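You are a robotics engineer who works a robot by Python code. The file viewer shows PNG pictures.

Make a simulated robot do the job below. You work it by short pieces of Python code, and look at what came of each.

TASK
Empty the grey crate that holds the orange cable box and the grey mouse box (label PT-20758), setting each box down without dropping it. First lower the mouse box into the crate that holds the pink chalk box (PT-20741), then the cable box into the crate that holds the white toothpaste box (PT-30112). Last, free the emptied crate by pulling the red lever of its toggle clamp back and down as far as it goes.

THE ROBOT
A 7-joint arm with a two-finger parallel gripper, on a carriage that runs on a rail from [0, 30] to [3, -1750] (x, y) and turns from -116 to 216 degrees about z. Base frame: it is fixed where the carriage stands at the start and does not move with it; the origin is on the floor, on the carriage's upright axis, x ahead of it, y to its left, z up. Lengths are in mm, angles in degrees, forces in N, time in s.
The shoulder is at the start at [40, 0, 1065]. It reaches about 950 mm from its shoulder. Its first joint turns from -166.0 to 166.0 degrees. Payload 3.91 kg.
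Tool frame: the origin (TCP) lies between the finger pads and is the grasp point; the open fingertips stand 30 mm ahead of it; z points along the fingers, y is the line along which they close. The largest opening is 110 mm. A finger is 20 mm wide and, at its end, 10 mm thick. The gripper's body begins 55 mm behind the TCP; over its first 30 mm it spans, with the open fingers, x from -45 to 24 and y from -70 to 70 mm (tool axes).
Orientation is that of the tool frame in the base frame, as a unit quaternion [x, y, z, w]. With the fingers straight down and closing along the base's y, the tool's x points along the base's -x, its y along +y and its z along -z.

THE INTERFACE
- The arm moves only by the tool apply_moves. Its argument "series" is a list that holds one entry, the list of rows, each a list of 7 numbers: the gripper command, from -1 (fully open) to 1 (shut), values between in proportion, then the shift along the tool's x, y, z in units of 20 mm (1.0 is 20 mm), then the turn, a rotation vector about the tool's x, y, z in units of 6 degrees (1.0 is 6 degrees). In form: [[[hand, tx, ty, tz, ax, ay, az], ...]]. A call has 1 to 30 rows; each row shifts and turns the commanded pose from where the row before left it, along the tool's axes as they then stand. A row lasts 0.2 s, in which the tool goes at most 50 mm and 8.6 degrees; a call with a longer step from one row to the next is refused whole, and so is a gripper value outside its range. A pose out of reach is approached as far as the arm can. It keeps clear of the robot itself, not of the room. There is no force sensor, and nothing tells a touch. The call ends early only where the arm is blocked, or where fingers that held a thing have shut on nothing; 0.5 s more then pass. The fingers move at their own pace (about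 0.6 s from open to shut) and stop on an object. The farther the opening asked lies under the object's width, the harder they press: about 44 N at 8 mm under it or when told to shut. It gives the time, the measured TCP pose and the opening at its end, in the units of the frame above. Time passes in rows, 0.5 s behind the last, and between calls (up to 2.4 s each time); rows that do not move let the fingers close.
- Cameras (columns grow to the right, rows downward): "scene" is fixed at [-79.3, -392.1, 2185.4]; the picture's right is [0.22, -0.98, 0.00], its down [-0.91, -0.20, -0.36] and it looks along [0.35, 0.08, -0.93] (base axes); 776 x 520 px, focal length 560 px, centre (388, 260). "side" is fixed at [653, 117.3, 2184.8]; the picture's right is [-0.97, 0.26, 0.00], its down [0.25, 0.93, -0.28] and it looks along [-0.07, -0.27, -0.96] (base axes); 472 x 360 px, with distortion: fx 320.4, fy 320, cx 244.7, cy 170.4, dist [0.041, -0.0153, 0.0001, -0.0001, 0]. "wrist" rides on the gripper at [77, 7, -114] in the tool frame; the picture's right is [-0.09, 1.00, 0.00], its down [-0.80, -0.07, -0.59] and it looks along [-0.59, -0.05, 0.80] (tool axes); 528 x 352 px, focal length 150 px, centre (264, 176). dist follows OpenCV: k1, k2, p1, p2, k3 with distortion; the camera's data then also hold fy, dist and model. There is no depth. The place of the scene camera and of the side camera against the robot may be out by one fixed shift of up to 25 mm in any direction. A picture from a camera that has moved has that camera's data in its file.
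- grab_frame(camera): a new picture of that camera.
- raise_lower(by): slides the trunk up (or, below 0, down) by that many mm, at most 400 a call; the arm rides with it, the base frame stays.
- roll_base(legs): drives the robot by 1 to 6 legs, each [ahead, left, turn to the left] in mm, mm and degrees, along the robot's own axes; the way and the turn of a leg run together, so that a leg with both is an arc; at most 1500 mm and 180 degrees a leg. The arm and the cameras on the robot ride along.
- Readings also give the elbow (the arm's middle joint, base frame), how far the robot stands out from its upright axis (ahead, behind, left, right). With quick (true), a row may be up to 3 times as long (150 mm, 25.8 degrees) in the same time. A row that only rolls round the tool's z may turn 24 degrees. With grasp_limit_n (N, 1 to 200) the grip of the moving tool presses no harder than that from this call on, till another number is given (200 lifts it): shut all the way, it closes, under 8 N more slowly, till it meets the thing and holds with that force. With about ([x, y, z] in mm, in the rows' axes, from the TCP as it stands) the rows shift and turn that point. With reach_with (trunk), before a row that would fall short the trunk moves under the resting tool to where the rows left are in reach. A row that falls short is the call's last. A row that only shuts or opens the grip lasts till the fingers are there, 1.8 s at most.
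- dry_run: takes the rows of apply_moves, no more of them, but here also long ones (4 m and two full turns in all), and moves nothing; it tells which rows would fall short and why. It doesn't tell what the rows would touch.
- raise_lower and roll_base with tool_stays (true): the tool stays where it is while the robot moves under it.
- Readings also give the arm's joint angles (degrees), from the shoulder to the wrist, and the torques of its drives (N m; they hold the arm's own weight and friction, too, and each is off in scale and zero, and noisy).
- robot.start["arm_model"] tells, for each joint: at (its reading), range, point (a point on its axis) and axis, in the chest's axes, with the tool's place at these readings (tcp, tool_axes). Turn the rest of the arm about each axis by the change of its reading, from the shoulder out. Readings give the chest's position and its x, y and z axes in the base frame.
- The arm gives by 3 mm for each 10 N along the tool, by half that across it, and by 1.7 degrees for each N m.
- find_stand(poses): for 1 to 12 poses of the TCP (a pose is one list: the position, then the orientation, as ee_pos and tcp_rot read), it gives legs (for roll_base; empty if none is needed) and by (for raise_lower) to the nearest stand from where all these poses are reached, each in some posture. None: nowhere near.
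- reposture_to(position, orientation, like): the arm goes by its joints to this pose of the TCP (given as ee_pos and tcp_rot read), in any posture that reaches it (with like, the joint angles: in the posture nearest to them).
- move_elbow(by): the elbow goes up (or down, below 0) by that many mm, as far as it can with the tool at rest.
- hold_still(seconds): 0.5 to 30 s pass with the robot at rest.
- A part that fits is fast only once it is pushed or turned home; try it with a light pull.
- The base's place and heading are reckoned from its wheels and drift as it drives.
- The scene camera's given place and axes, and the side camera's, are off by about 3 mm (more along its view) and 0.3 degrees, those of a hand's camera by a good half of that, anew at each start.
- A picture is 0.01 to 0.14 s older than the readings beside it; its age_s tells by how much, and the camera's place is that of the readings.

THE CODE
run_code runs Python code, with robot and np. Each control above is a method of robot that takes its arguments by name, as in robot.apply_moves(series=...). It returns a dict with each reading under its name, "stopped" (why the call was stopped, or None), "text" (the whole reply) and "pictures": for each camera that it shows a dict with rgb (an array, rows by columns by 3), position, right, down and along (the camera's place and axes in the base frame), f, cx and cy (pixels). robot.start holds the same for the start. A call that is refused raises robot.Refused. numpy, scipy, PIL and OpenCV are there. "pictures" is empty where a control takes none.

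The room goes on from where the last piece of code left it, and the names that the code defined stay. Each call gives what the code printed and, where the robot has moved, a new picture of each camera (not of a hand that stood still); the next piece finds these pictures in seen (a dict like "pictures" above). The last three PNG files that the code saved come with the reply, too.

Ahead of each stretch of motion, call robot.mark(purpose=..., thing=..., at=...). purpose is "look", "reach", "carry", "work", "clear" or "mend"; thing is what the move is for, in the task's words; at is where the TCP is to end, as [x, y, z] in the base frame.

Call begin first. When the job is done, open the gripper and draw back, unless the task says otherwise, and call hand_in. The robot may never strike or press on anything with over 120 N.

Request:
begin()

```text
The code runs in /workdir/runs/start0.
time_s: 0.0
ee_pos: [204.4, -380.8, 1200.6]
tcp_rot: [0.001, 1.0, 0.0, 0.0]
width: 110.1
joint angles: [41.3, 2.7, -26.3, 99.6, 1.2, 78.0, -67.8]
joint torques: [0.26, -9.79, -0.55, -8.07, -0.02, 0.09, -0.04]
elbow: [68.5, -45.1, 1441.8]
trunk travel left (down, up): [-510.0, 80.0]
robot x, y, heading: [-1.8, -1.8, -0.1]
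stands out: [255.0, 209.0, 243.0, 1960.0]
chest position: [-0.0, -0.4, 1064.9]
chest axes: [[1.0, 0.0, 0.0], [0.0, 1.0, 0.0], [0.0, 0.0, 1.0]]
at 0 s; pictures: scene, wrist, side
```

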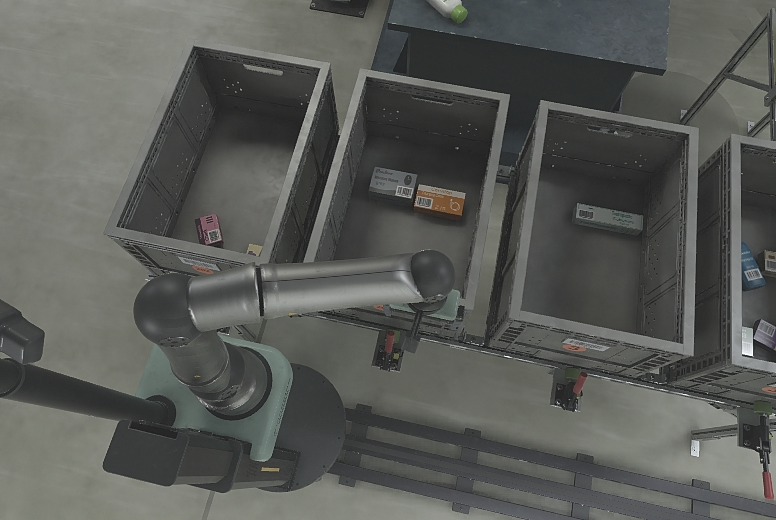

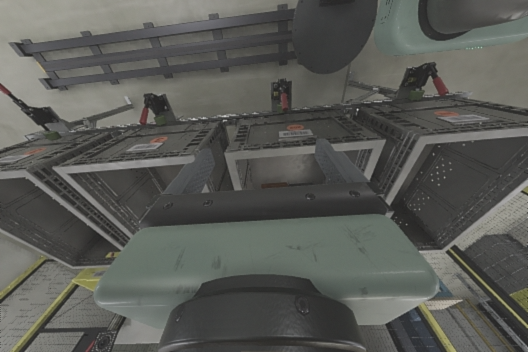

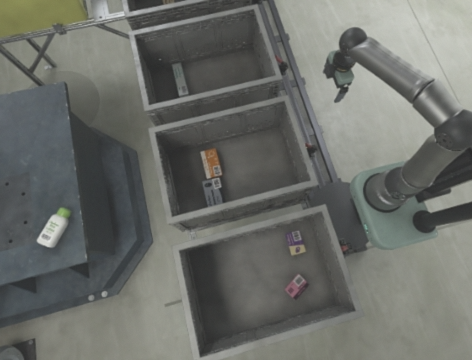

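```python
from PIL import Image
import cv2
S=robot.start
print({k:v for k,v in S.items() if k not in('pictures',)})
P0=S['pictures']
for k,p in P0.items():
    print(k,{a:(b if a!='rgb' else b.shape) for a,b in p.items()})
def crop(p,box,s,name):
    im=Image.fromarray(p['rgb']).crop(box); im=im.resize((int(im.width*s),int(im.height*s)),Image.BICUBIC); im.save(name)
crop(P0['scene'],(290,50,530,390),4,'a.png')
crop(P0['side'],(130,0,380,360),4,'b.png')
crop(P0['wrist'],(120,40,480,220),4,'c.png')
```

```text
{'stopped': None, 'text': 'time_s: 0.0\nee_pos: [204.4, -380.8, 1200.6]\ntcp_rot: [0.001, 1.0, 0.0, 0.0]\nwidth: 110.1\njoint angles: [41.3, 2.7, -26.3, 99.6, 1.2, 78.0, -67.8]\njoint torques: [0.26, -9.79, -0.55, -8.07, -0.02, 0.09, -0.04]\nelbow: [68.5, -45.1, 1441.8]\ntrunk travel left (down, up): [-510.0, 80.0]\nrobot x, y, heading: [-1.8, -1.8, -0.1]\nstands out: [255.0, 209.0, 243.0, 1960.0]\nchest position: [-0.0, -0.4, 1064.9]\nchest axes: [[1.0, 0.0, 0.0], [0.0, 1.0, 0.0], [0.0, 0.0, 1.0]]', 'time_s': 0.0, 'ee_pos': [204.4, -380.8, 1200.6], 'tcp_rot': [0.001, 1.0, 0.0, 0.0], 'width': 110.1, 'joint angles': [41.3, 2.7, -26.3, 99.6, 1.2, 78.0, -67.8], 'joint torques': [0.26, -9.79, -0.55, -8.07, -0.02, 0.09, -0.04], 'elbow': [68.5, -45.1, 1441.8], 'trunk travel left (down, up)': [-510.0, 80.0], 'robot x, y, heading': [-1.8, -1.8, -0.1], 'stands out': [255.0, 209.0, 243.0, 1960.0], 'chest position': [-0.0, -0.4, 1064.9], 'chest axes': [[1.0, 0.0, 0.0], [0.0, 1.0, 0.0], [0.0, 0.0, 1.0]], 'arm_model': {'at': [41.31, 2.66, -26.27, 99.63, 1.21, 77.99, -67.81], 'range': [[-164.0, 164.0], [-84.0, 118.0], [-147.0, 147.0], [2.0, 147.0], [-164.0, 164.0], [-115.0, 115.0], [-172.0, 172.0]], 'point': [[40.0, 0.0, -160.0], [40.0, 0.0, 0.0], [44.0, -3.5, 113.9], [67.6, -46.5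, 378.0], [113.9, -157.9, 391.0], [204.3, -379.6, 340.0], [204.3, -379.6, 270.0]], 'axis': [[0.0, 0.0, -1.0], [0.6601, 0.7512, 0.0], [0.0348, -0.0306, 0.9989], [0.9241, 0.3817, -0.0205], [0.3695, -0.9056, -0.2082], [0.9259, 0.3777, 0.0001], [0.0001, 0.0, -1.0]], 'slides': [False, False, False, False, False, False, False], 'tcp': [204.3, -379.6, 135.0], 'tool_axes': [[-1.0, 0.0, -0.0001], [0.0, 1.0, 0.0], [0.0001, 0.0, -1.0]]}}
scene {'position': array([ -79.3, -392.1, 2185.4]), 'right': array([ 0.2169, -0.9762,  0.    ]), 'down': array([-0.9117, -0.2025, -0.3574]), 'along': array([ 0.3489,  0.0775, -0.9339]), 'f': 559.5, 'cx': 388.0, 'cy': 260.0, 'age_s': 0.081, 'rgb': (520, 776, 3)}
wrist {'position': array([ 126.8, -373.5, 1315. ]), 'right': array([ 8.750e-02,  9.961e-01, -1.000e-04]), 'down': array([ 0.8016, -0.0703,  0.5936]), 'along': array([ 0.5913, -0.052 , -0.8048]), 'f': 150.3, 'cx': 264.0, 'cy': 176.0, 'age_s': 0.033, 'rgb': (352, 528, 3)}
side {'position': array([ 653. ,  117.3, 2184.8]), 'right': array([-0.9666,  0.2561,  0.    ]), 'down': array([ 0.2458,  0.9277, -0.2811]), 'along': array([-0.072 , -0.2718, -0.9597]), 'f': 320.4, 'cx': 244.7, 'cy': 170.4, 'fy': 320.0, 'dist': array([ 0.041 , -0.0153,  0.0001, -0.0001,  0.    ]), 'model': 'radial', 'age_s': 0.08, 'rgb': (360, 472, 3)}
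at 0 s; pictures: a.png, b.png, c.png
```

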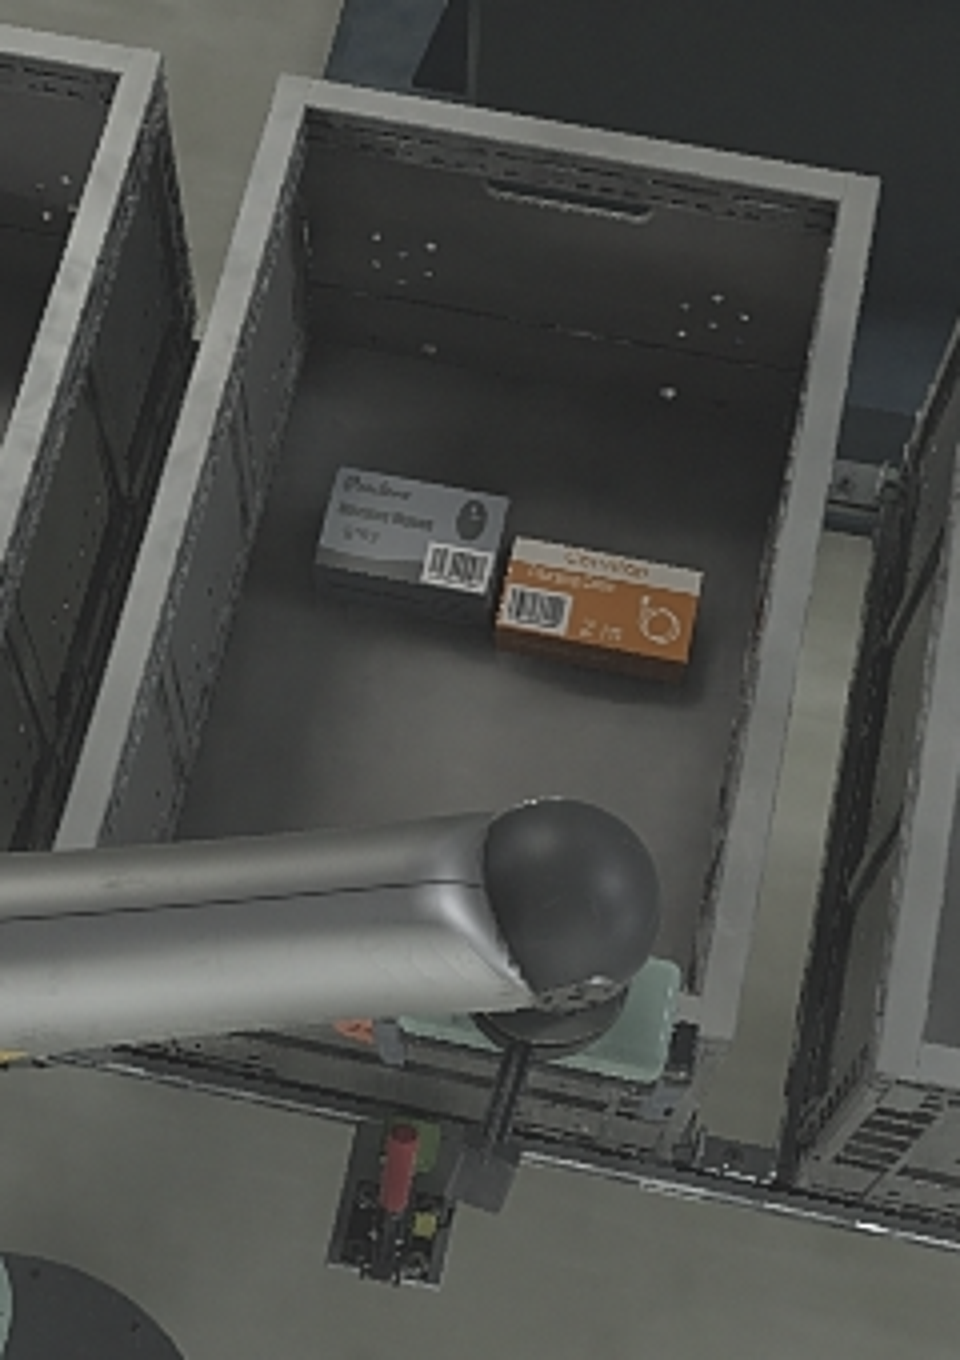

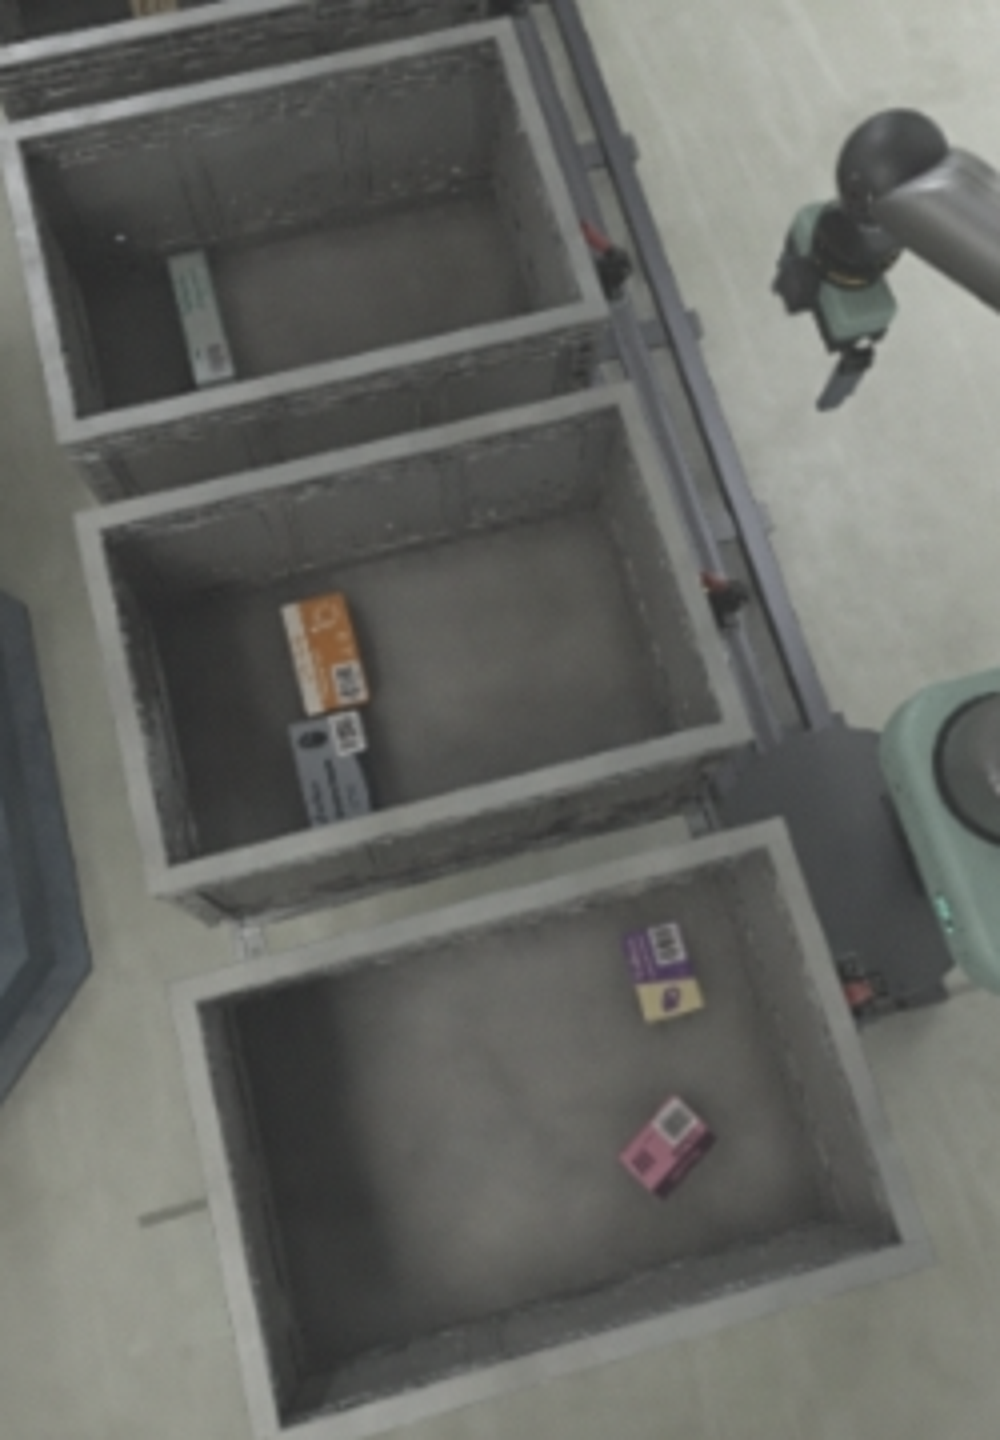

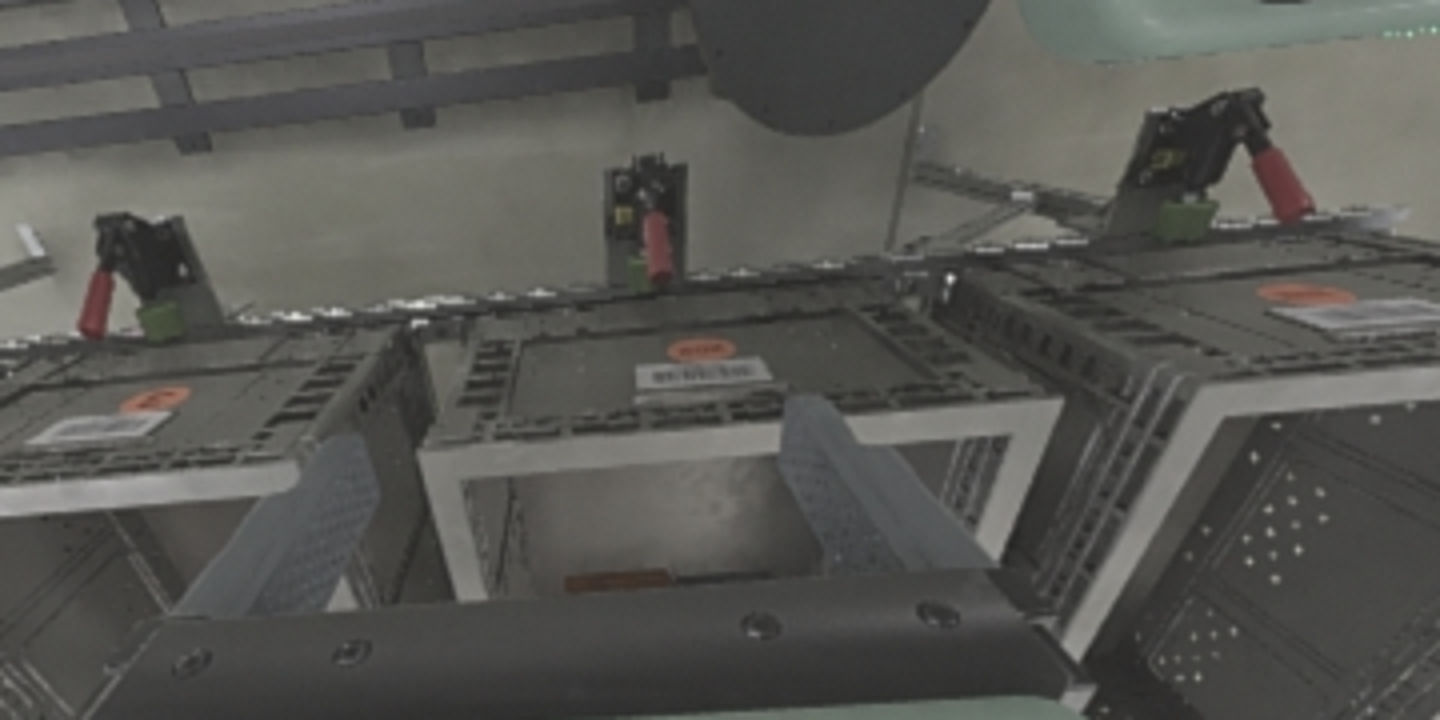

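```python
from scipy.spatial.transform import Rotation as Rot
from PIL import ImageDraw
np.set_printoptions(precision=1,suppress=True,linewidth=150)
def ray(p,u,v):
    if 'dist' in p and p['dist'] is not None:
        K=np.array([[p['f'],0,p['cx']],[0,p['fy'],p['cy']],[0,0,1]])
        x,y=cv2.undistortPoints(np.array([[[u,v]]],float),K,np.array(p['dist'])).ravel()
    else:
        x,y=(u-p['cx'])/p['f'],(v-p['cy'])/p['f']
    d=p['along']+x*p['right']+y*p['down']
    return np.array(p['position'],float),d/np.linalg.norm(d)
def proj(p,X):
    X=np.atleast_2d(np.array(X,float))-p['position']
    z=X@p['along'];x=X@p['right']/z;y=X@p['down']/z
    fy=p.get('fy',p['f'])
    if 'dist' in p and p['dist'] is not None:
        k1,k2,p1,p2,k3=p['dist'];r=x*x+y*y;g=1+k1*r+k2*r*r+k3*r**3
        x,y=x*g+2*p1*x*y+p2*(r+2*x*x),y*g+p1*(r+2*y*y)+2*p2*x*y
    return np.stack([p['cx']+p['f']*x,p['cy']+fy*y],-1)
def tri(*obs):
    A=np.zeros((3,3));b=np.zeros(3);rs=[]
    for p,(u,v) in obs:
        o,d=ray(p,u,v);M=np.eye(3)-np.outer(d,d);A+=M;b+=M@o;rs.append((o,M))
    X=np.linalg.solve(A,b)
    return X,np.array([np.linalg.norm(M@(X-o)) for o,M in rs])
def onz(p,uv,z):
    o,d=ray(p,*uv);return o+d*(z-o[2])/d[2]
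def ony(p,uv,y):
    o,d=ray(p,*uv);return o+d*(y-o[1])/d[1]
sc,sd,wr=P0['scene'],P0['side'],P0['wrist']
A=lambda u,v:(290+u/4,50+v/4)
B=lambda u,v:(130+u/4,v/4)
C=lambda u,v:(120+u/4,40+v/4)
print('rim far-left',tri((sc,A(281,74)),(sd,B(150,895))))
print('rim far-right',tri((sc,A(879,178)),(sd,B(76,514))))
print('rim near-right',tri((sc,A(733,1037)),(sd,B(632,382))),tri((sc,A(733,1037)),(sd,B(632,382)),(wr,C(419,451))))
print('rim near-left',tri((wr,C(1063,398)),(sd,B(750,738))))
print('orange')
for a,b in [((516,537),(306,716)),((703,571),(281,606)),((688,661),(343,592)),((497,626),(369,701))]:
    print(tri((sc,A(*a)),(sd,B(*b))))
print('mouse')
for a,b in [((510,495),(289,724)),((491,596),(360,711))]:
    print(tri((sc,A(*a)),(sd,B(*b))))
print('lever tip',tri((sc,A(404,1133)),(sd,B(706,578)),(wr,C(661,274))))
crop(sc,(360,150,480,235),10,'a.png')
crop(sd,(185,135,245,215),12,'b.png')
crop(sc,(90,30,350,300),4,'c.png')
```

```text
rim far-left (array([895.9, -99.3, 968.2]), array([0., 0.]))
rim far-right (array([ 895.2, -500.8,  971.4]), array([1.7, 1.7]))
rim near-right (array([ 300.3, -502.8,  966.8]), array([2.1, 2.1])) (array([ 300.8, -499.1,  965.2]), array([5.6, 2.8, 7.7]))
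rim near-left (array([299.4, -96.3, 970.6]), array([4.1, 4.1]))
orange
(array([ 729.3, -306.9,  706.7]), array([0.4, 0.4]))
(array([ 727.2, -447.6,  714.2]), array([0.4, 0.4]))
(array([ 651.3, -447.8,  714. ]), array([2.3, 2.3]))
(array([ 653. , -306.9,  706.6]), array([1.7, 1.7]))
mouse
(array([ 749.8, -296.5,  729.5]), array([1., 1.]))
(array([ 667.7, -296.3,  719.7]), array([4.4, 4.4]))
lever tip (array([ 243.8, -321.5,  805.9]), array([6.4, 1.1, 5.4]))
at 0 s; pictures: a.png, b.png, c.png
```

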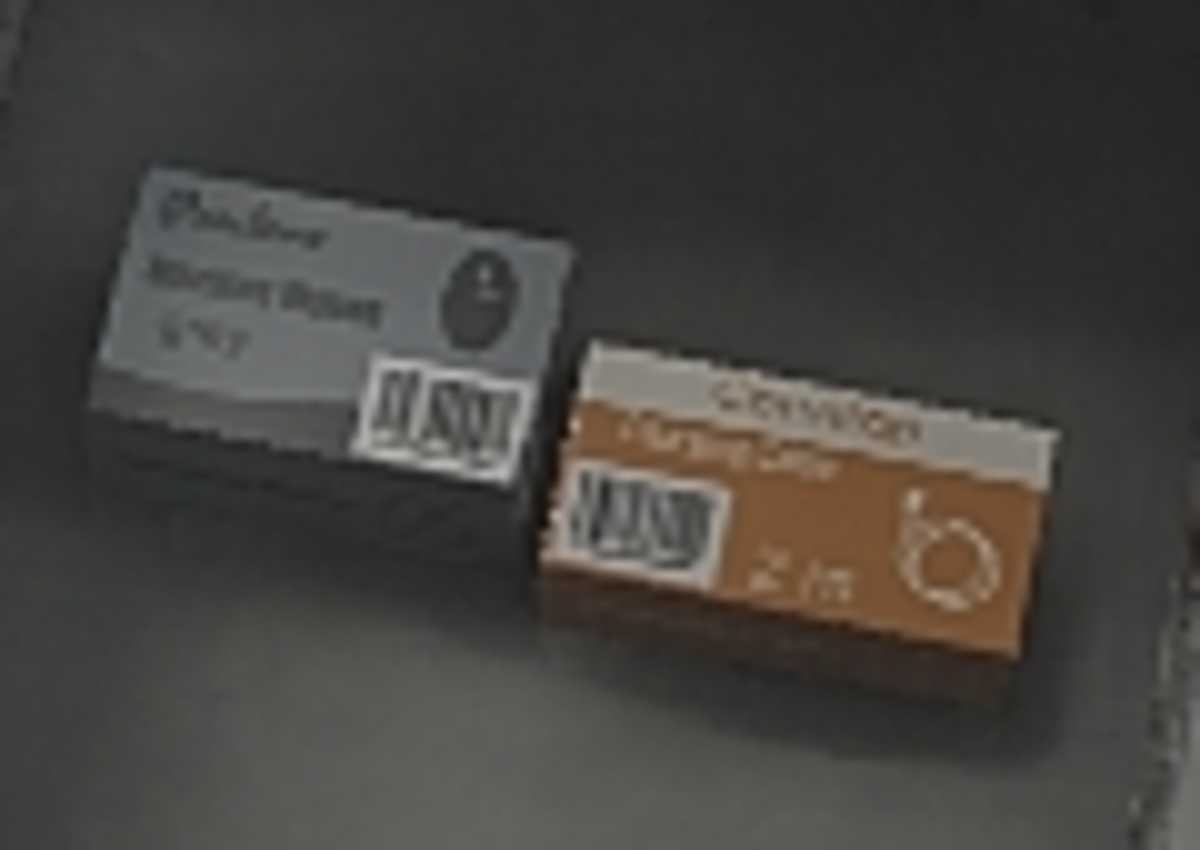

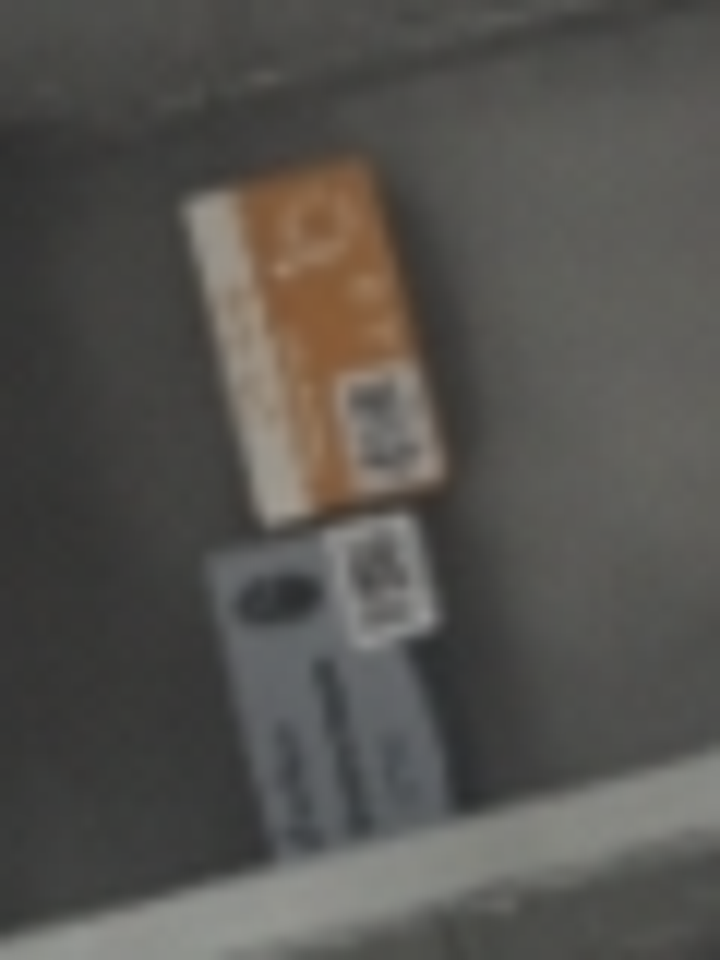

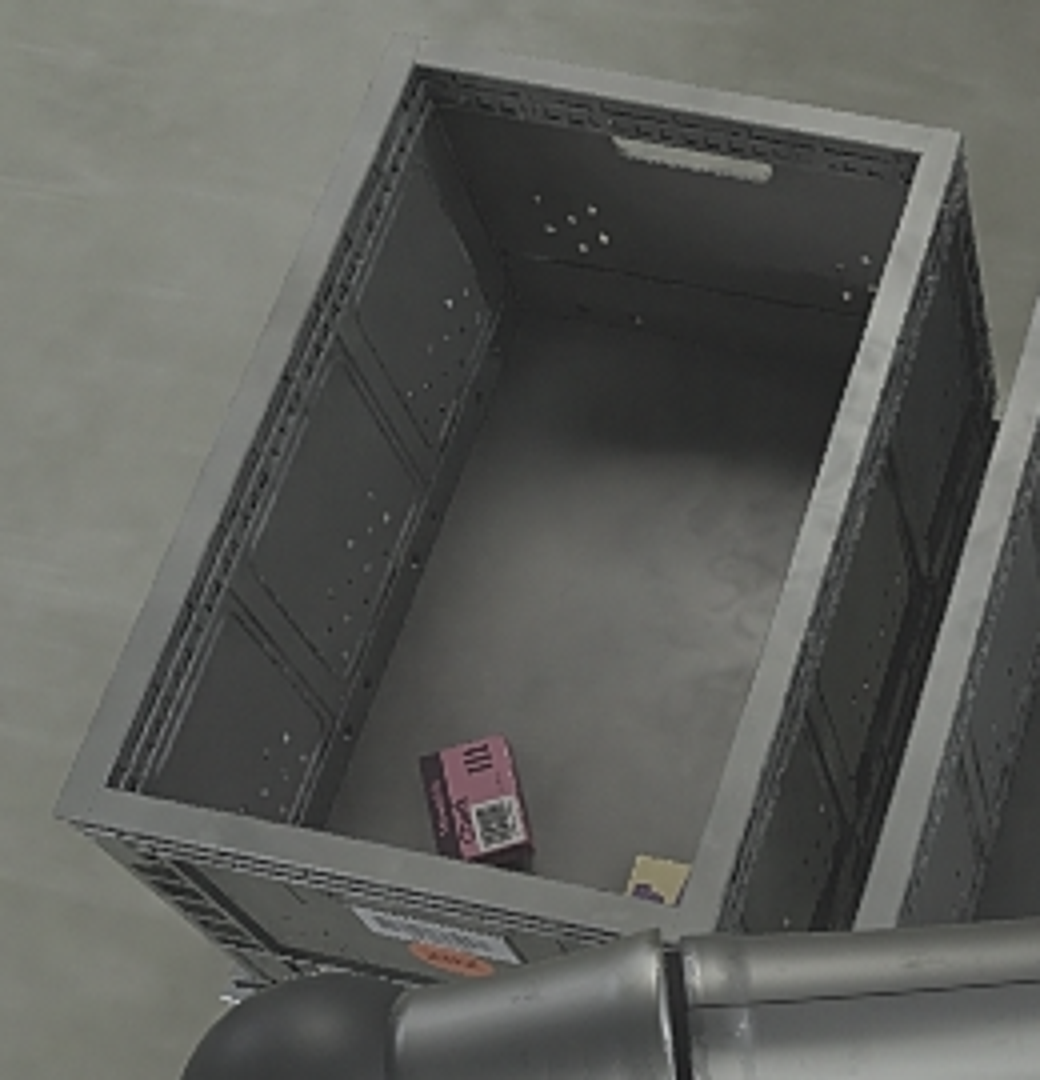

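```python
A2=lambda u,v:(360+u/10,150+v/10)
B2=lambda u,v:(185+u/12,135+v/12)
A3=lambda u,v:(90+u/4,30+v/4)
print('orange')
for a,b in [((592,340),(262,530)),((1059,430),(182,203)),((1018,658),(368,154)),((541,561),(447,484)),((640,520),(385,424)),((950,565),(320,222))]:
    print(tri((sc,A2(*a)),(sd,B2(*b))))
print('mouse')
for a,b in [((575,243),(205,553)),((480,298),(279,599)),((445,418),(380,580)),((515,485),(415,512)),((352,452),(440,630)),((374,356),(352,650))]:
    print(tri((sc,A2(*a)),(sd,B2(*b))))
for z in (715,722):
    print(z,[onz(sc,A2(*a),z) for a in [(150,166),(575,243),(524,493),(86,408)]])
print('orange bottom', [onz(sc,A2(1003,708),z) for z in (660,670,680)],[onz(sc,A2(541,620),z) for z in (660,670,680)])
print('mouse bottom', [onz(sc,A2(92,480),z) for z in (660,670,680)])
print('left crate')
print(tri((sc,A3(961,133)),(sd,B(168,985))),tri((sc,A3(55,818)),(sd,B(935,1265))),tri((sc,A3(415,65)),(sd,B(279,1428))),tri((sc,A3(920,155)),(sd,B(197,1001))),tri((sc,A3(106,786)),(sd,B(902,1244))),onz(sd,B(781,817),968))
print('chalk',tri((sc,A3(497,824)),(sd,B(677,1122))), 'purple',onz(sd,B(662,972),700))
print('right crate',[onz(sc,a,968) for a in [(541,100),(698,128),(693,355),(503,317)]])
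print('tooth',tri((sc,(586,213)),(sd,B(216,357))),[onz(sc,a,705) for a in [(576,203),(643,215),(641,232),(573,219)]])
crop(sc,(480,90,720,420),4,'a.png')
crop(sc,(360,290,470,380),10,'b.png')
crop(sc,(700,380,776,510),8,'c.png')
```

```text
orange
(array([ 728.6, -306.4,  708.1]), array([1.6, 1.6]))
(array([ 728.7, -447.9,  709.6]), array([1., 1.]))
(array([ 650.9, -448.4,  712.4]), array([1.3, 1.3]))
(array([ 653.2, -306.1,  708.4]), array([1.8, 1.8]))
(array([ 670.4, -333.4,  715. ]), array([0.3, 0.3]))
(array([ 676.2, -424.2,  713. ]), array([0.8, 0.8]))
mouse
(array([ 750.6, -297. ,  725.5]), array([0.4, 0.4]))
(array([ 727.3, -272.6,  723.2]), array([1., 1.]))
(array([ 687.4, -270.6,  720.6]), array([1., 1.]))
(array([ 668.3, -294.4,  723. ]), array([2.2, 2.2]))
(array([ 669.9, -245.7,  720.8]), array([1.8, 1.8]))
(array([ 704.3, -246.1,  718.8]), array([0.5, 0.5]))
715 [array([ 755. , -166.7,  715. ]), array([ 756.9, -296.7,  715. ]), array([ 671.8, -298.6,  715. ]), array([ 671.3, -166.7,  715. ])]
722 [array([ 751.1, -167.8,  722. ]), array([ 752.9, -297.1,  722. ]), array([ 668.3, -299.1,  722. ]), array([ 667.7, -167.8,  722. ])]
orange bottom [array([ 660.5, -449.9,  660. ]), array([ 655.7, -449.6,  670. ]), array([ 650.8, -449.2,  680. ])] [array([ 659.1, -308.8,  660. ]), array([ 654.3, -309.3,  670. ]), array([ 649.4, -309.9,  680. ])]
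mouse bottom [array([ 675.7, -165.7,  660. ]), array([ 670.8, -167.2,  670. ]), array([ 665.8, -168.7,  680. ])]
left crate
(array([896.4, -15. , 966. ]), array([1., 1.])) (array([295.8, 388.3, 956.9]), array([0.3, 0.3])) (array([874.5, 364.8, 962.7]), array([0.3, 0.3])) (array([872.9,   6.6, 966.4]), array([0.2, 0.2])) (array([319.7, 363.5, 963.2]), array([1.1, 1.1])) [298.3 -17.7 968. ]
chalk (array([440.2, 241.3, 694.7]), array([1.8, 1.8])) purple [407.5  86.1 700. ]
right crate [array([ 899.9, -584.6,  968. ]), array([ 901.1, -987.6,  968. ]), array([ 303. , -990.7,  968. ]), array([ 297.8, -572.5,  968. ])]
tooth (array([ 733.3, -797.5,  721. ]), array([1.4, 1.4])) [array([ 769.6, -771.3,  705. ]), array([ 772.9, -966.4,  705. ]), array([ 716.8, -963.9,  705. ]), array([ 715.7, -767.9,  705. ])]
at 0 s; pictures: a.png, b.png, c.png
```

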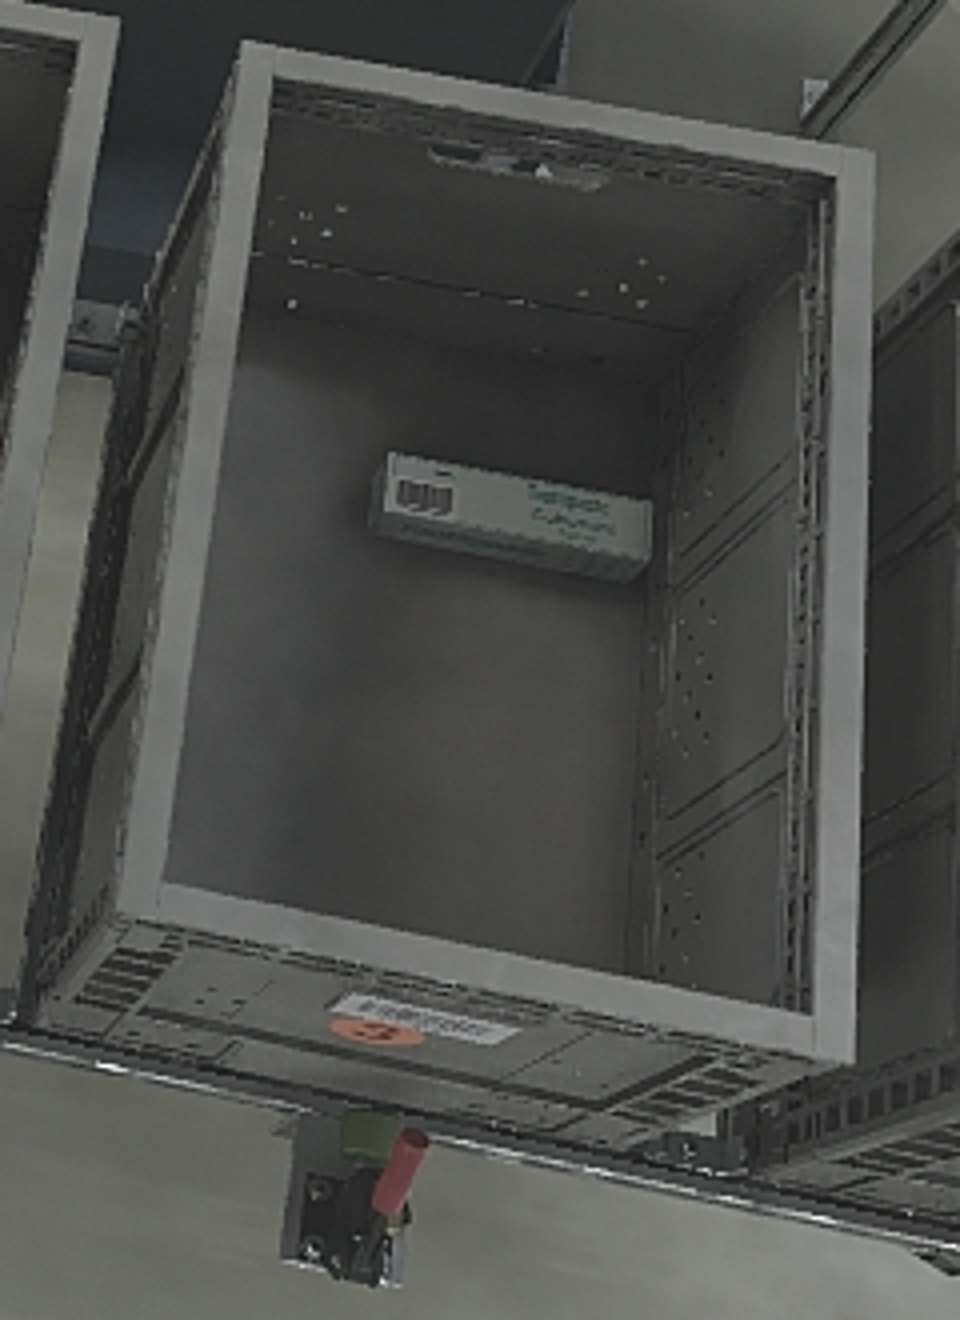

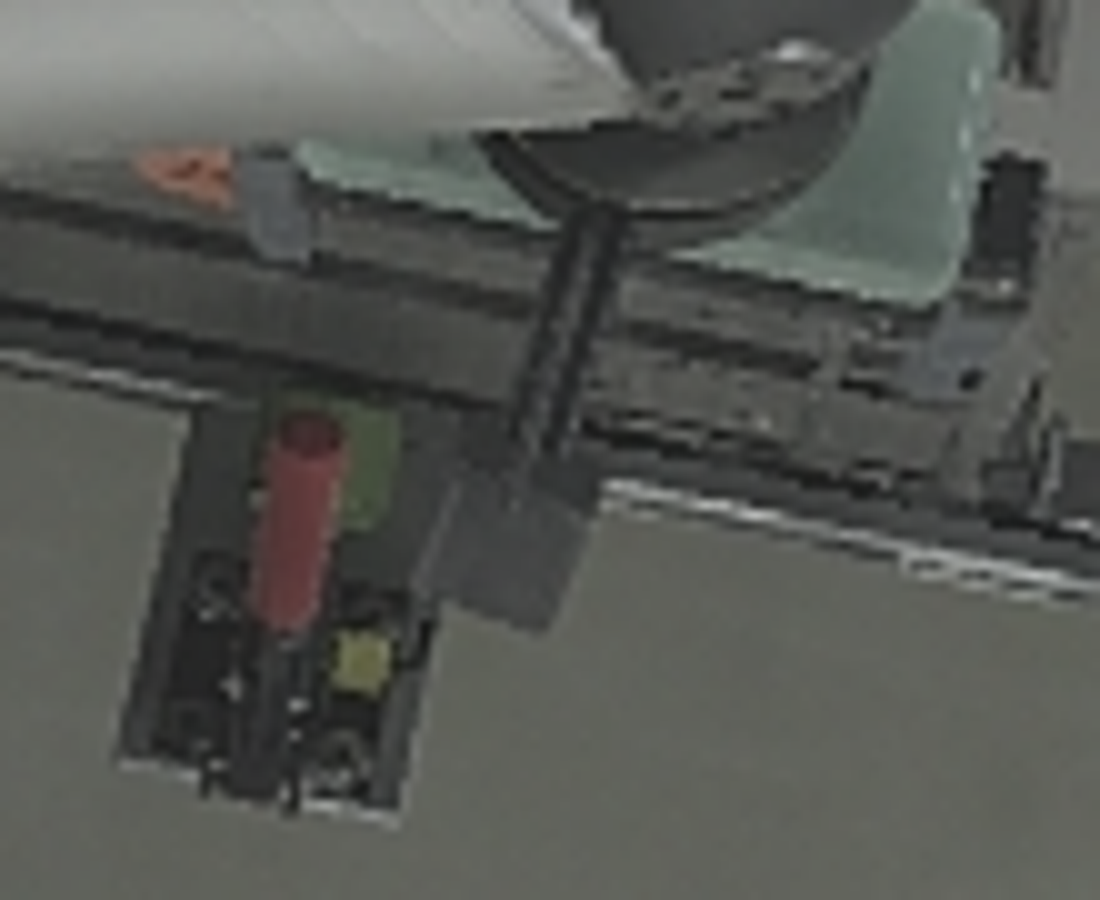

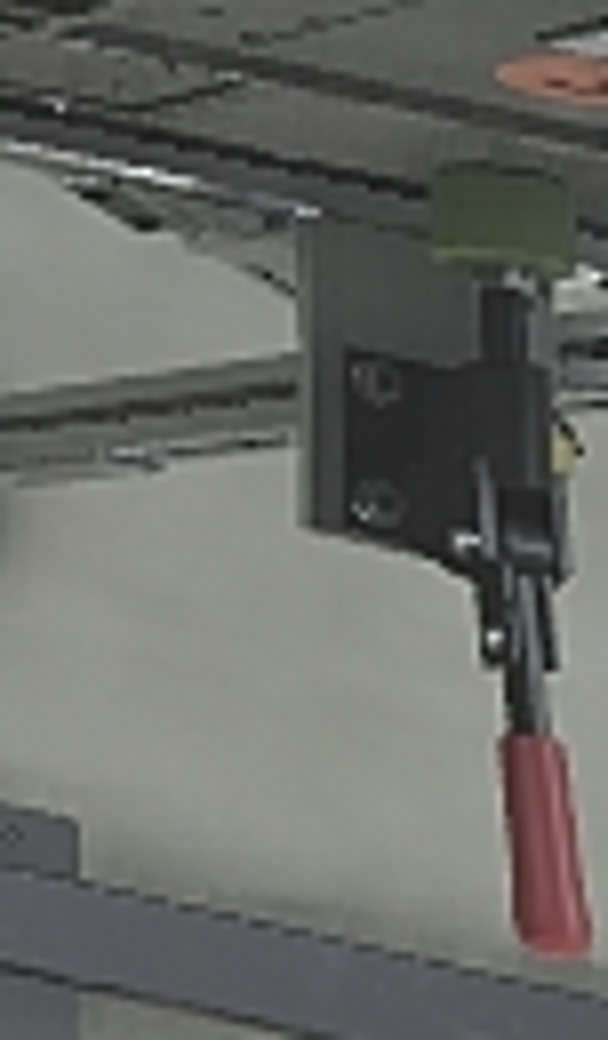

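```python
def overlay(p,pts,box,s,name,lines=(),gain=1.0):
    rgb=np.clip(p['rgb'].astype(float)*gain,0,255).astype(np.uint8)
    im=Image.fromarray(rgb).crop(box); im=im.resize((int(im.width*s),int(im.height*s)),Image.BICUBIC)
    d=ImageDraw.Draw(im)
    if len(pts):
        for u,v in proj(p,pts):
            x,y=(u-box[0])*s,(v-box[1])*s
            d.ellipse((x-3,y-3,x+3,y+3),outline=(255,255,0))
    for L in lines:
        q=(proj(p,L)-np.array(box[:2]))*s
        d.line([tuple(a) for a in q],fill=(0,255,255),width=1)
    im.save(name)
tcp=np.array(S['ee_pos']);R=Rot.from_quat(S['tcp_rot']).as_matrix()
pts=[tcp+R@np.array(a) for a in [(sx*10,sy*yy,30) for sx in(-1,1) for sy in(-1,1) for yy in (55,65)]+[(77,7,-114),(0,0,-205),(0,0,-135)]]
body=[[tcp+R@np.array([x,y,z]) for x,y in [(-45,-70),(24,-70),(24,70),(-45,70),(-45,-70)]] for z in(-55,-85)]
overlay(sc,pts,(370,235,480,365),9,'a.png',body,1.5)
overlay(sd,pts,(310,20,380,115),11,'b.png',body,1.3)
rims=[[(x,y,968) for x,y in [(299,y0),(897,y0),(897,y0-401),(299,y0-401),(299,y0)]] for y0 in(385,-100,-585)]
overlay(wr,pts[:8],(0,40,528,260),3,'c.png',rims)
print(tri((sc,(432.6,271)),(sd,(353,41))))
```

```text
(array([ 204.5, -393.2, 1413.5]), array([3., 3.]))
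at 0 s; pictures: a.png, b.png, c.png
```

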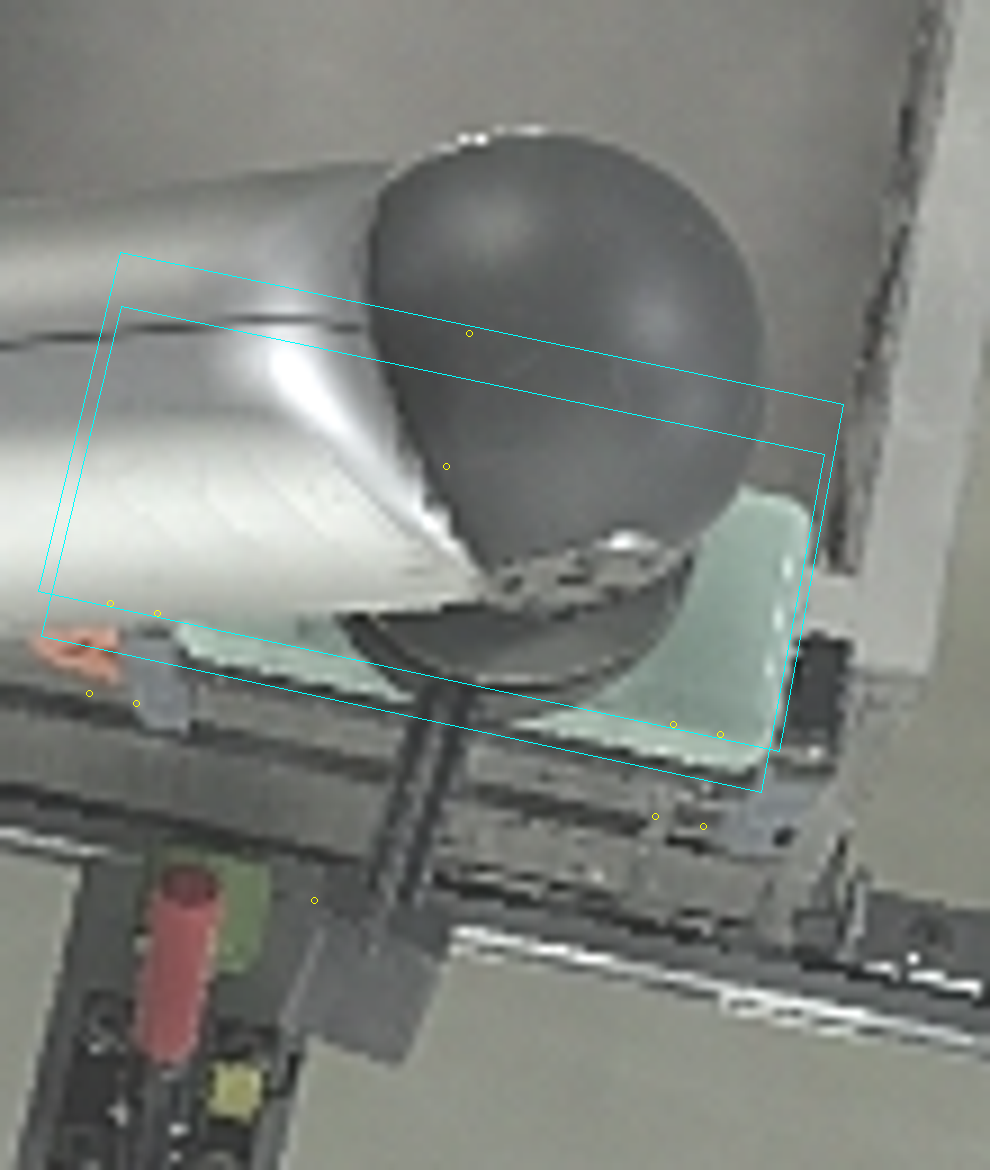

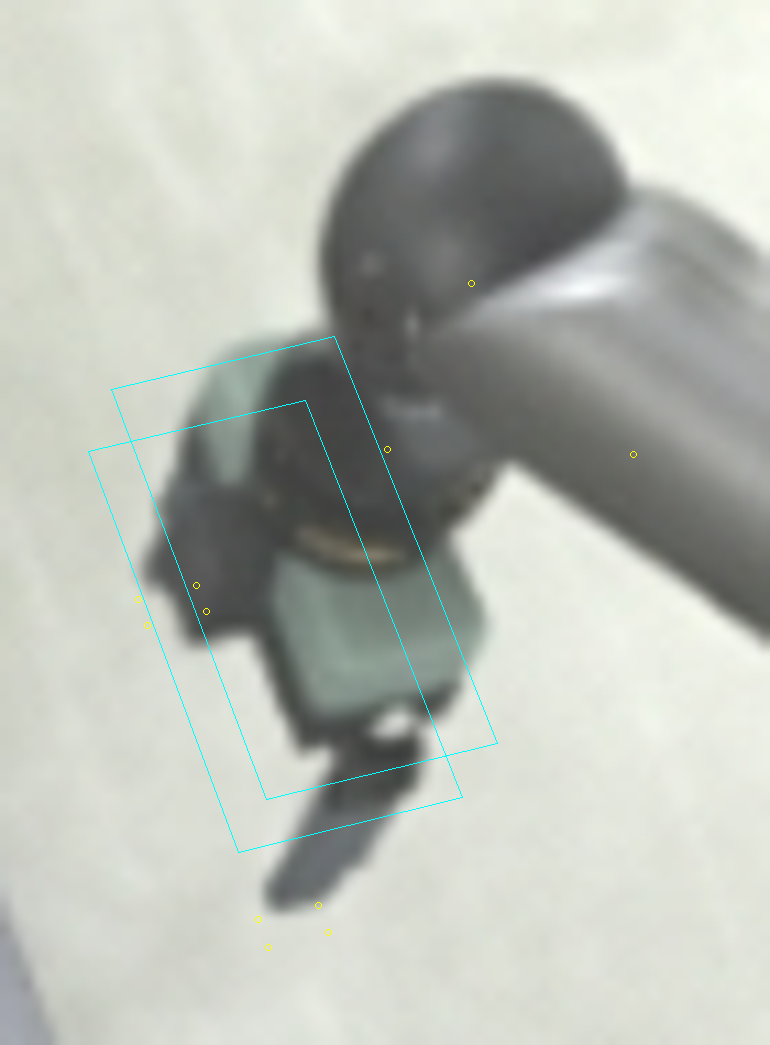

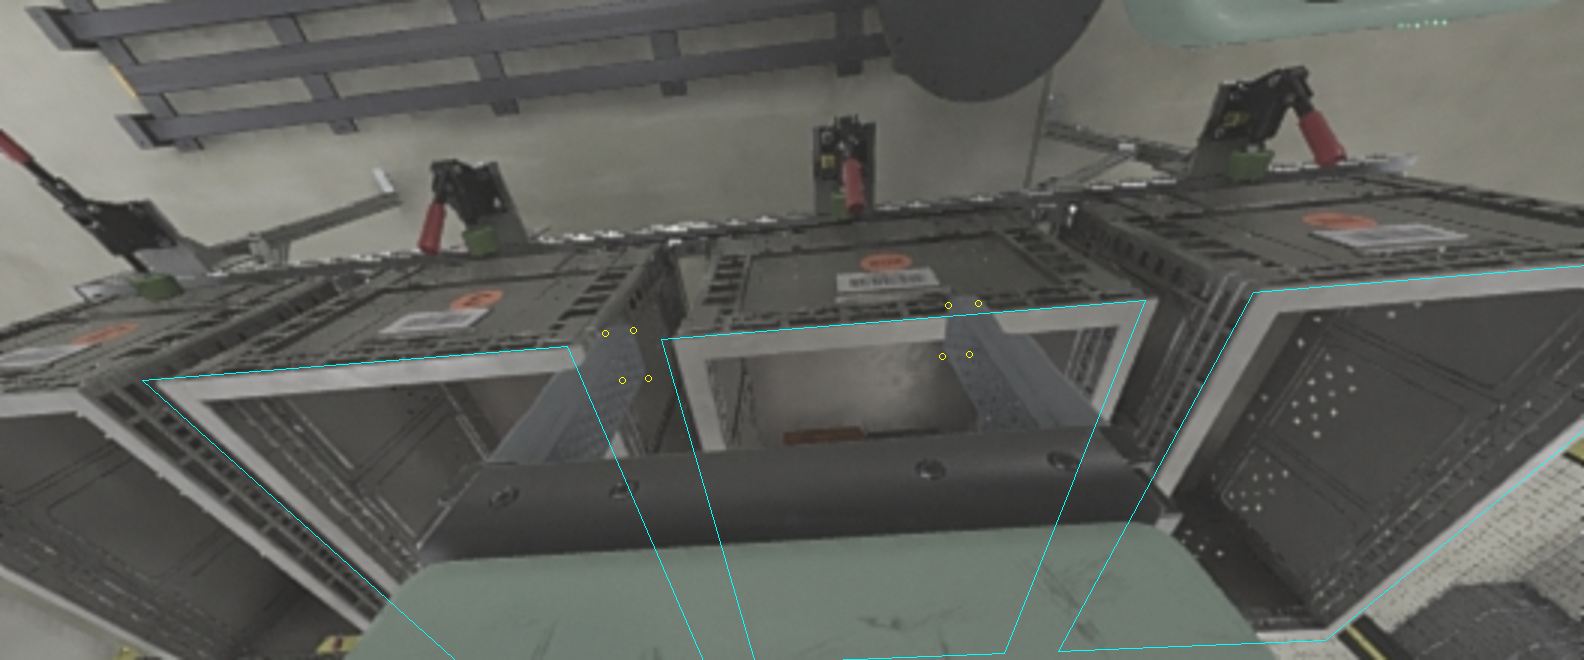

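```python
from scipy.optimize import least_squares
def sh(p,d):
    q=dict(p);q['position']=np.array(p['position'])+d;return q
A4=lambda u,v:(480+u/4,90+v/4)
known=[(tcp+R@np.array([0,0,-205]),[('sc',(432.8,272.2)),('sd',(353.5,41.8))]),
       (tcp+R@np.array([0,60,28]),[('sd',(310+295/11,20+893/11))]),
       (tcp+R@np.array([10,60,27]),[('sc',(370+163/9,235+728/9))]),
       (tcp+R@np.array([10,-60,27]),[('sc',(370+735/9,235+850/9))])]
free=[[('sc',A(733,1037)),('sd',B(632,382)),('wr',C(419,451))],
      [('wr',C(1063,398)),('sd',B(750,738))],
      [('wr',C(1199,384)),('sd',B(781,817))],
      [('wr',C(1224,419)),('sd',B(768,846)),('sc',A3(678,907))],
      [('wr',C(462,480)),('sd',B(617,404))],
      [('wr',(52.7,167)),('sc',A4(854,1063)),('sd',B(511,17))],
      [('sc',A(404,1133)),('sd',B(706,578)),('wr',C(661,274))]]
def res(d):
    cams={'sc':sh(sc,d),'sd':sh(sd,d),'wr':wr};r=[]
    for X,o in known:
        for c,uv in o:r+=list(proj(cams[c],X)[0]-uv)
    for o in free:
        X,_=tri(*[(cams[c],uv) for c,uv in o])
        for c,uv in o:r+=list(proj(cams[c],X)[0]-uv)
    return np.array(r)
f=least_squares(res,np.zeros(3));print(f.x,f.fun)
D=f.x
def quat(yaw,tilt=0):
    # fingers down; yaw about base z from the start orientation; tilt>0 leans the fingers toward +x
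    return (Rot.from_euler('y',-tilt,degrees=True)*Rot.from_euler('z',yaw,degrees=True)*Rot.from_quat([0,1,0,0]))
for yaw in(90,-90):
    q=list(quat(yaw).as_quat())
    for ps in ([[710,-222,700],[710,-222,1060],[620,190,700],[620,190,1060]],[[690,-366,700],[690,-366,1060],[560,-770,700],[560,-770,1060]]):
        print(yaw,robot.find_stand(poses=[p+q for p in ps])['text'])
```

```text
[ 2.2 12.8 -3.1] [-2.3  2.2 -1.1 -0.7 -0.4 -1.   0.8 -1.6  0.8 -1.4 -0.5  0.7 -0.4 -0.4  0.4  0.2 -0.5  0.4  0.3  0.1  0.  -0.  -0.1 -0.   0.  -0.4 -0.2 -0.2 -0.3
 -0.4  0.1 -0.1 -0.  -0.1  0.2 -0.  -1.4  0.5 -0.4 -0.6 -0.8  1.1 -0.7 -0.5  0.5  0.3]
90 legs: [[0.3, -148.1, 0.0]]
by: 0.0
90 legs: [[1.0, -523.1, 0.0]]
by: 0.0
-90 legs: [[0.3, -148.1, 0.0]]
by: 0.0
-90 legs: [[1.0, -523.1, 0.0]]
by: 0.0
at 0 s; pictures: scene, wrist, side
```

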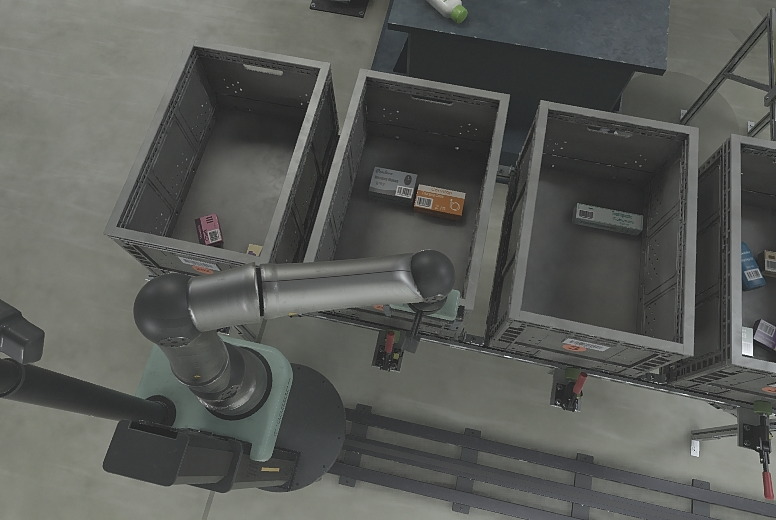

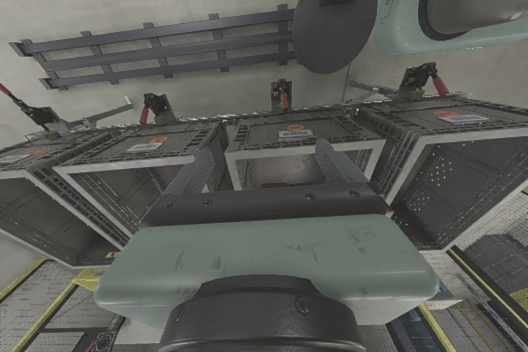

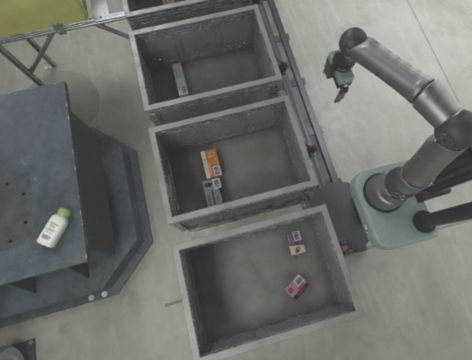

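```python
from scipy.spatial.transform import Slerp
SC,SD=sh(sc,D),sh(sd,D)
last=dict(S)
def show(r):
    global last
    last=r
    print({k:r[k] for k in('stopped','time_s','ee_pos','tcp_rot','width','joint angles','joint torques','elbow','robot x, y, heading','chest position') if k in r})
    return r
def cur():
    return np.array(last['ee_pos'],float),Rot.from_quat(last['tcp_rot'])
def rows_from(poses,hands,start=None):
    p,r=start or cur();rows=[]
    if np.isscalar(hands):hands=[hands]*len(poses)
    for (p2,r2),h in zip(poses,hands):
        t=r.inv().apply(np.array(p2)-p)/20;a=np.degrees((r.inv()*r2).as_rotvec())/6
        rows.append([float(h),*map(float,t),*map(float,a)]);p,r=np.array(p2,float),r2
    return rows
def path(wps,start=None,rad=60,vmax=46,wmax=8.0,acc=16,vend=6):
    # wps: list of (pos,rot); rounded corners, eased speed
    p0,r0=start or cur()
    P=np.array([p0]+[w[0] for w in wps],float);Rs=Rot.concatenate([r0]+[w[1] for w in wps])
    sl=Slerp(np.arange(len(P)),Rs);L=np.maximum(np.linalg.norm(np.diff(P,axis=0),axis=1),1e-6)
    Q=np.c_[P,np.arange(len(P))];pts=[Q[0]]
    rads=[rad]*(len(P)-2) if np.isscalar(rad) else rad
    for i in range(1,len(P)-1):
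        r=rads[i-1]
        a=Q[i]+(Q[i-1]-Q[i])*min(r/L[i-1],.5);b=Q[i]+(Q[i+1]-Q[i])*min(r/L[i],.5)
        pts+=list(np.linspace(pts[-1],a,60)[1:])
        pts+=[(1-t)**2*a+2*t*(1-t)*Q[i]+t*t*b for t in np.linspace(0,1,40)[1:]]
    pts+=list(np.linspace(pts[-1],Q[-1],80)[1:]);pts=np.array(pts)
    rr=sl(np.clip(pts[:,3],0,len(P)-1))
    ds=np.maximum(np.linalg.norm(np.diff(pts[:,:3],axis=0),axis=1),np.degrees((rr[:-1].inv()*rr[1:]).magnitude())*vmax/wmax)+1e-9
    s=np.r_[0,np.cumsum(ds)];sm=(s[1:]+s[:-1])/2
    v=np.minimum(vmax,np.minimum(np.sqrt(36+2*acc*sm),np.sqrt(vend**2+2*acc*.6*(s[-1]-sm))))
    t=np.r_[0,np.cumsum(ds/v)];n=int(np.ceil(t[-1]))
    out=[]
    for tt in np.linspace(0,t[-1],n+1)[1:]:
        q=np.array([np.interp(tt,t,pts[:,k]) for k in range(4)])
        out.append((q[:3],sl(min(q[3],len(P)-1))))
    return out
AM=S['arm_model']
def fk(q,chest):
    T=np.eye(4);pts=[]
    for i in range(7):
        p=np.array(AM['point'][i]);ax=np.array(AM['axis'][i]);ax=ax/np.linalg.norm(ax)
        pts.append(T[:3,:3]@p+T[:3,3])
        M=np.eye(4);M[:3,:3]=Rot.from_rotvec(ax*np.radians(q[i]-AM['at'][i])).as_matrix();M[:3,3]=p-M[:3,:3]@p
        T=T@M
    return T[:3,:3]@np.array(AM['tcp'])+T[:3,3]+chest,Rot.from_matrix(T[:3,:3]@np.array(AM['tool_axes']).T),np.array(pts)+chest
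def ik(p,r,chest,q0):
    lo,hi=np.array(AM['range']).T
    def f(q):
        a,b,_=fk(q,chest);return np.r_[a-p,np.degrees((b.inv()*r).as_rotvec())*5,(q-q0)*.02]
    s=least_squares(f,np.clip(q0,lo+.01,hi-.01),bounds=(lo,hi));return s.x,np.linalg.norm(s.fun[:6])
print('trunk corner',tri((SC,(291,357)),(SD,(352,178))),tri((SC,(160,340)),(SD,(371,247))))
print('cam housing',[onz(SC,(370+u/9,235+v/9),1325) for u,v in[(290,1035),(400,1062),(445,960),(320,925)]])
ps=path([([640,-220,1120],quat(90)),([640,-220,900],quat(90))])
r=robot.dry_run(series=[rows_from(ps,-1)]);print(len(ps),r['text'],r.keys())
```

```text
trunk corner (array([125.2, -96.6, 860.2]), array([2.1, 2.1])) (array([117.5, 214.7, 820.7]), array([26.2, 26.2]))
cam housing [array([ 102.6, -361.9, 1325. ]), array([ 102.1, -381.3, 1325. ]), array([ 121.1, -385.4, 1325. ]), array([ 122.5, -363. , 1325. ])]
19 every row is in reach dict_keys(['stopped', 'text', 'every row is in reach', 'pictures'])
at 0 s; pictures: scene, wrist, side
```

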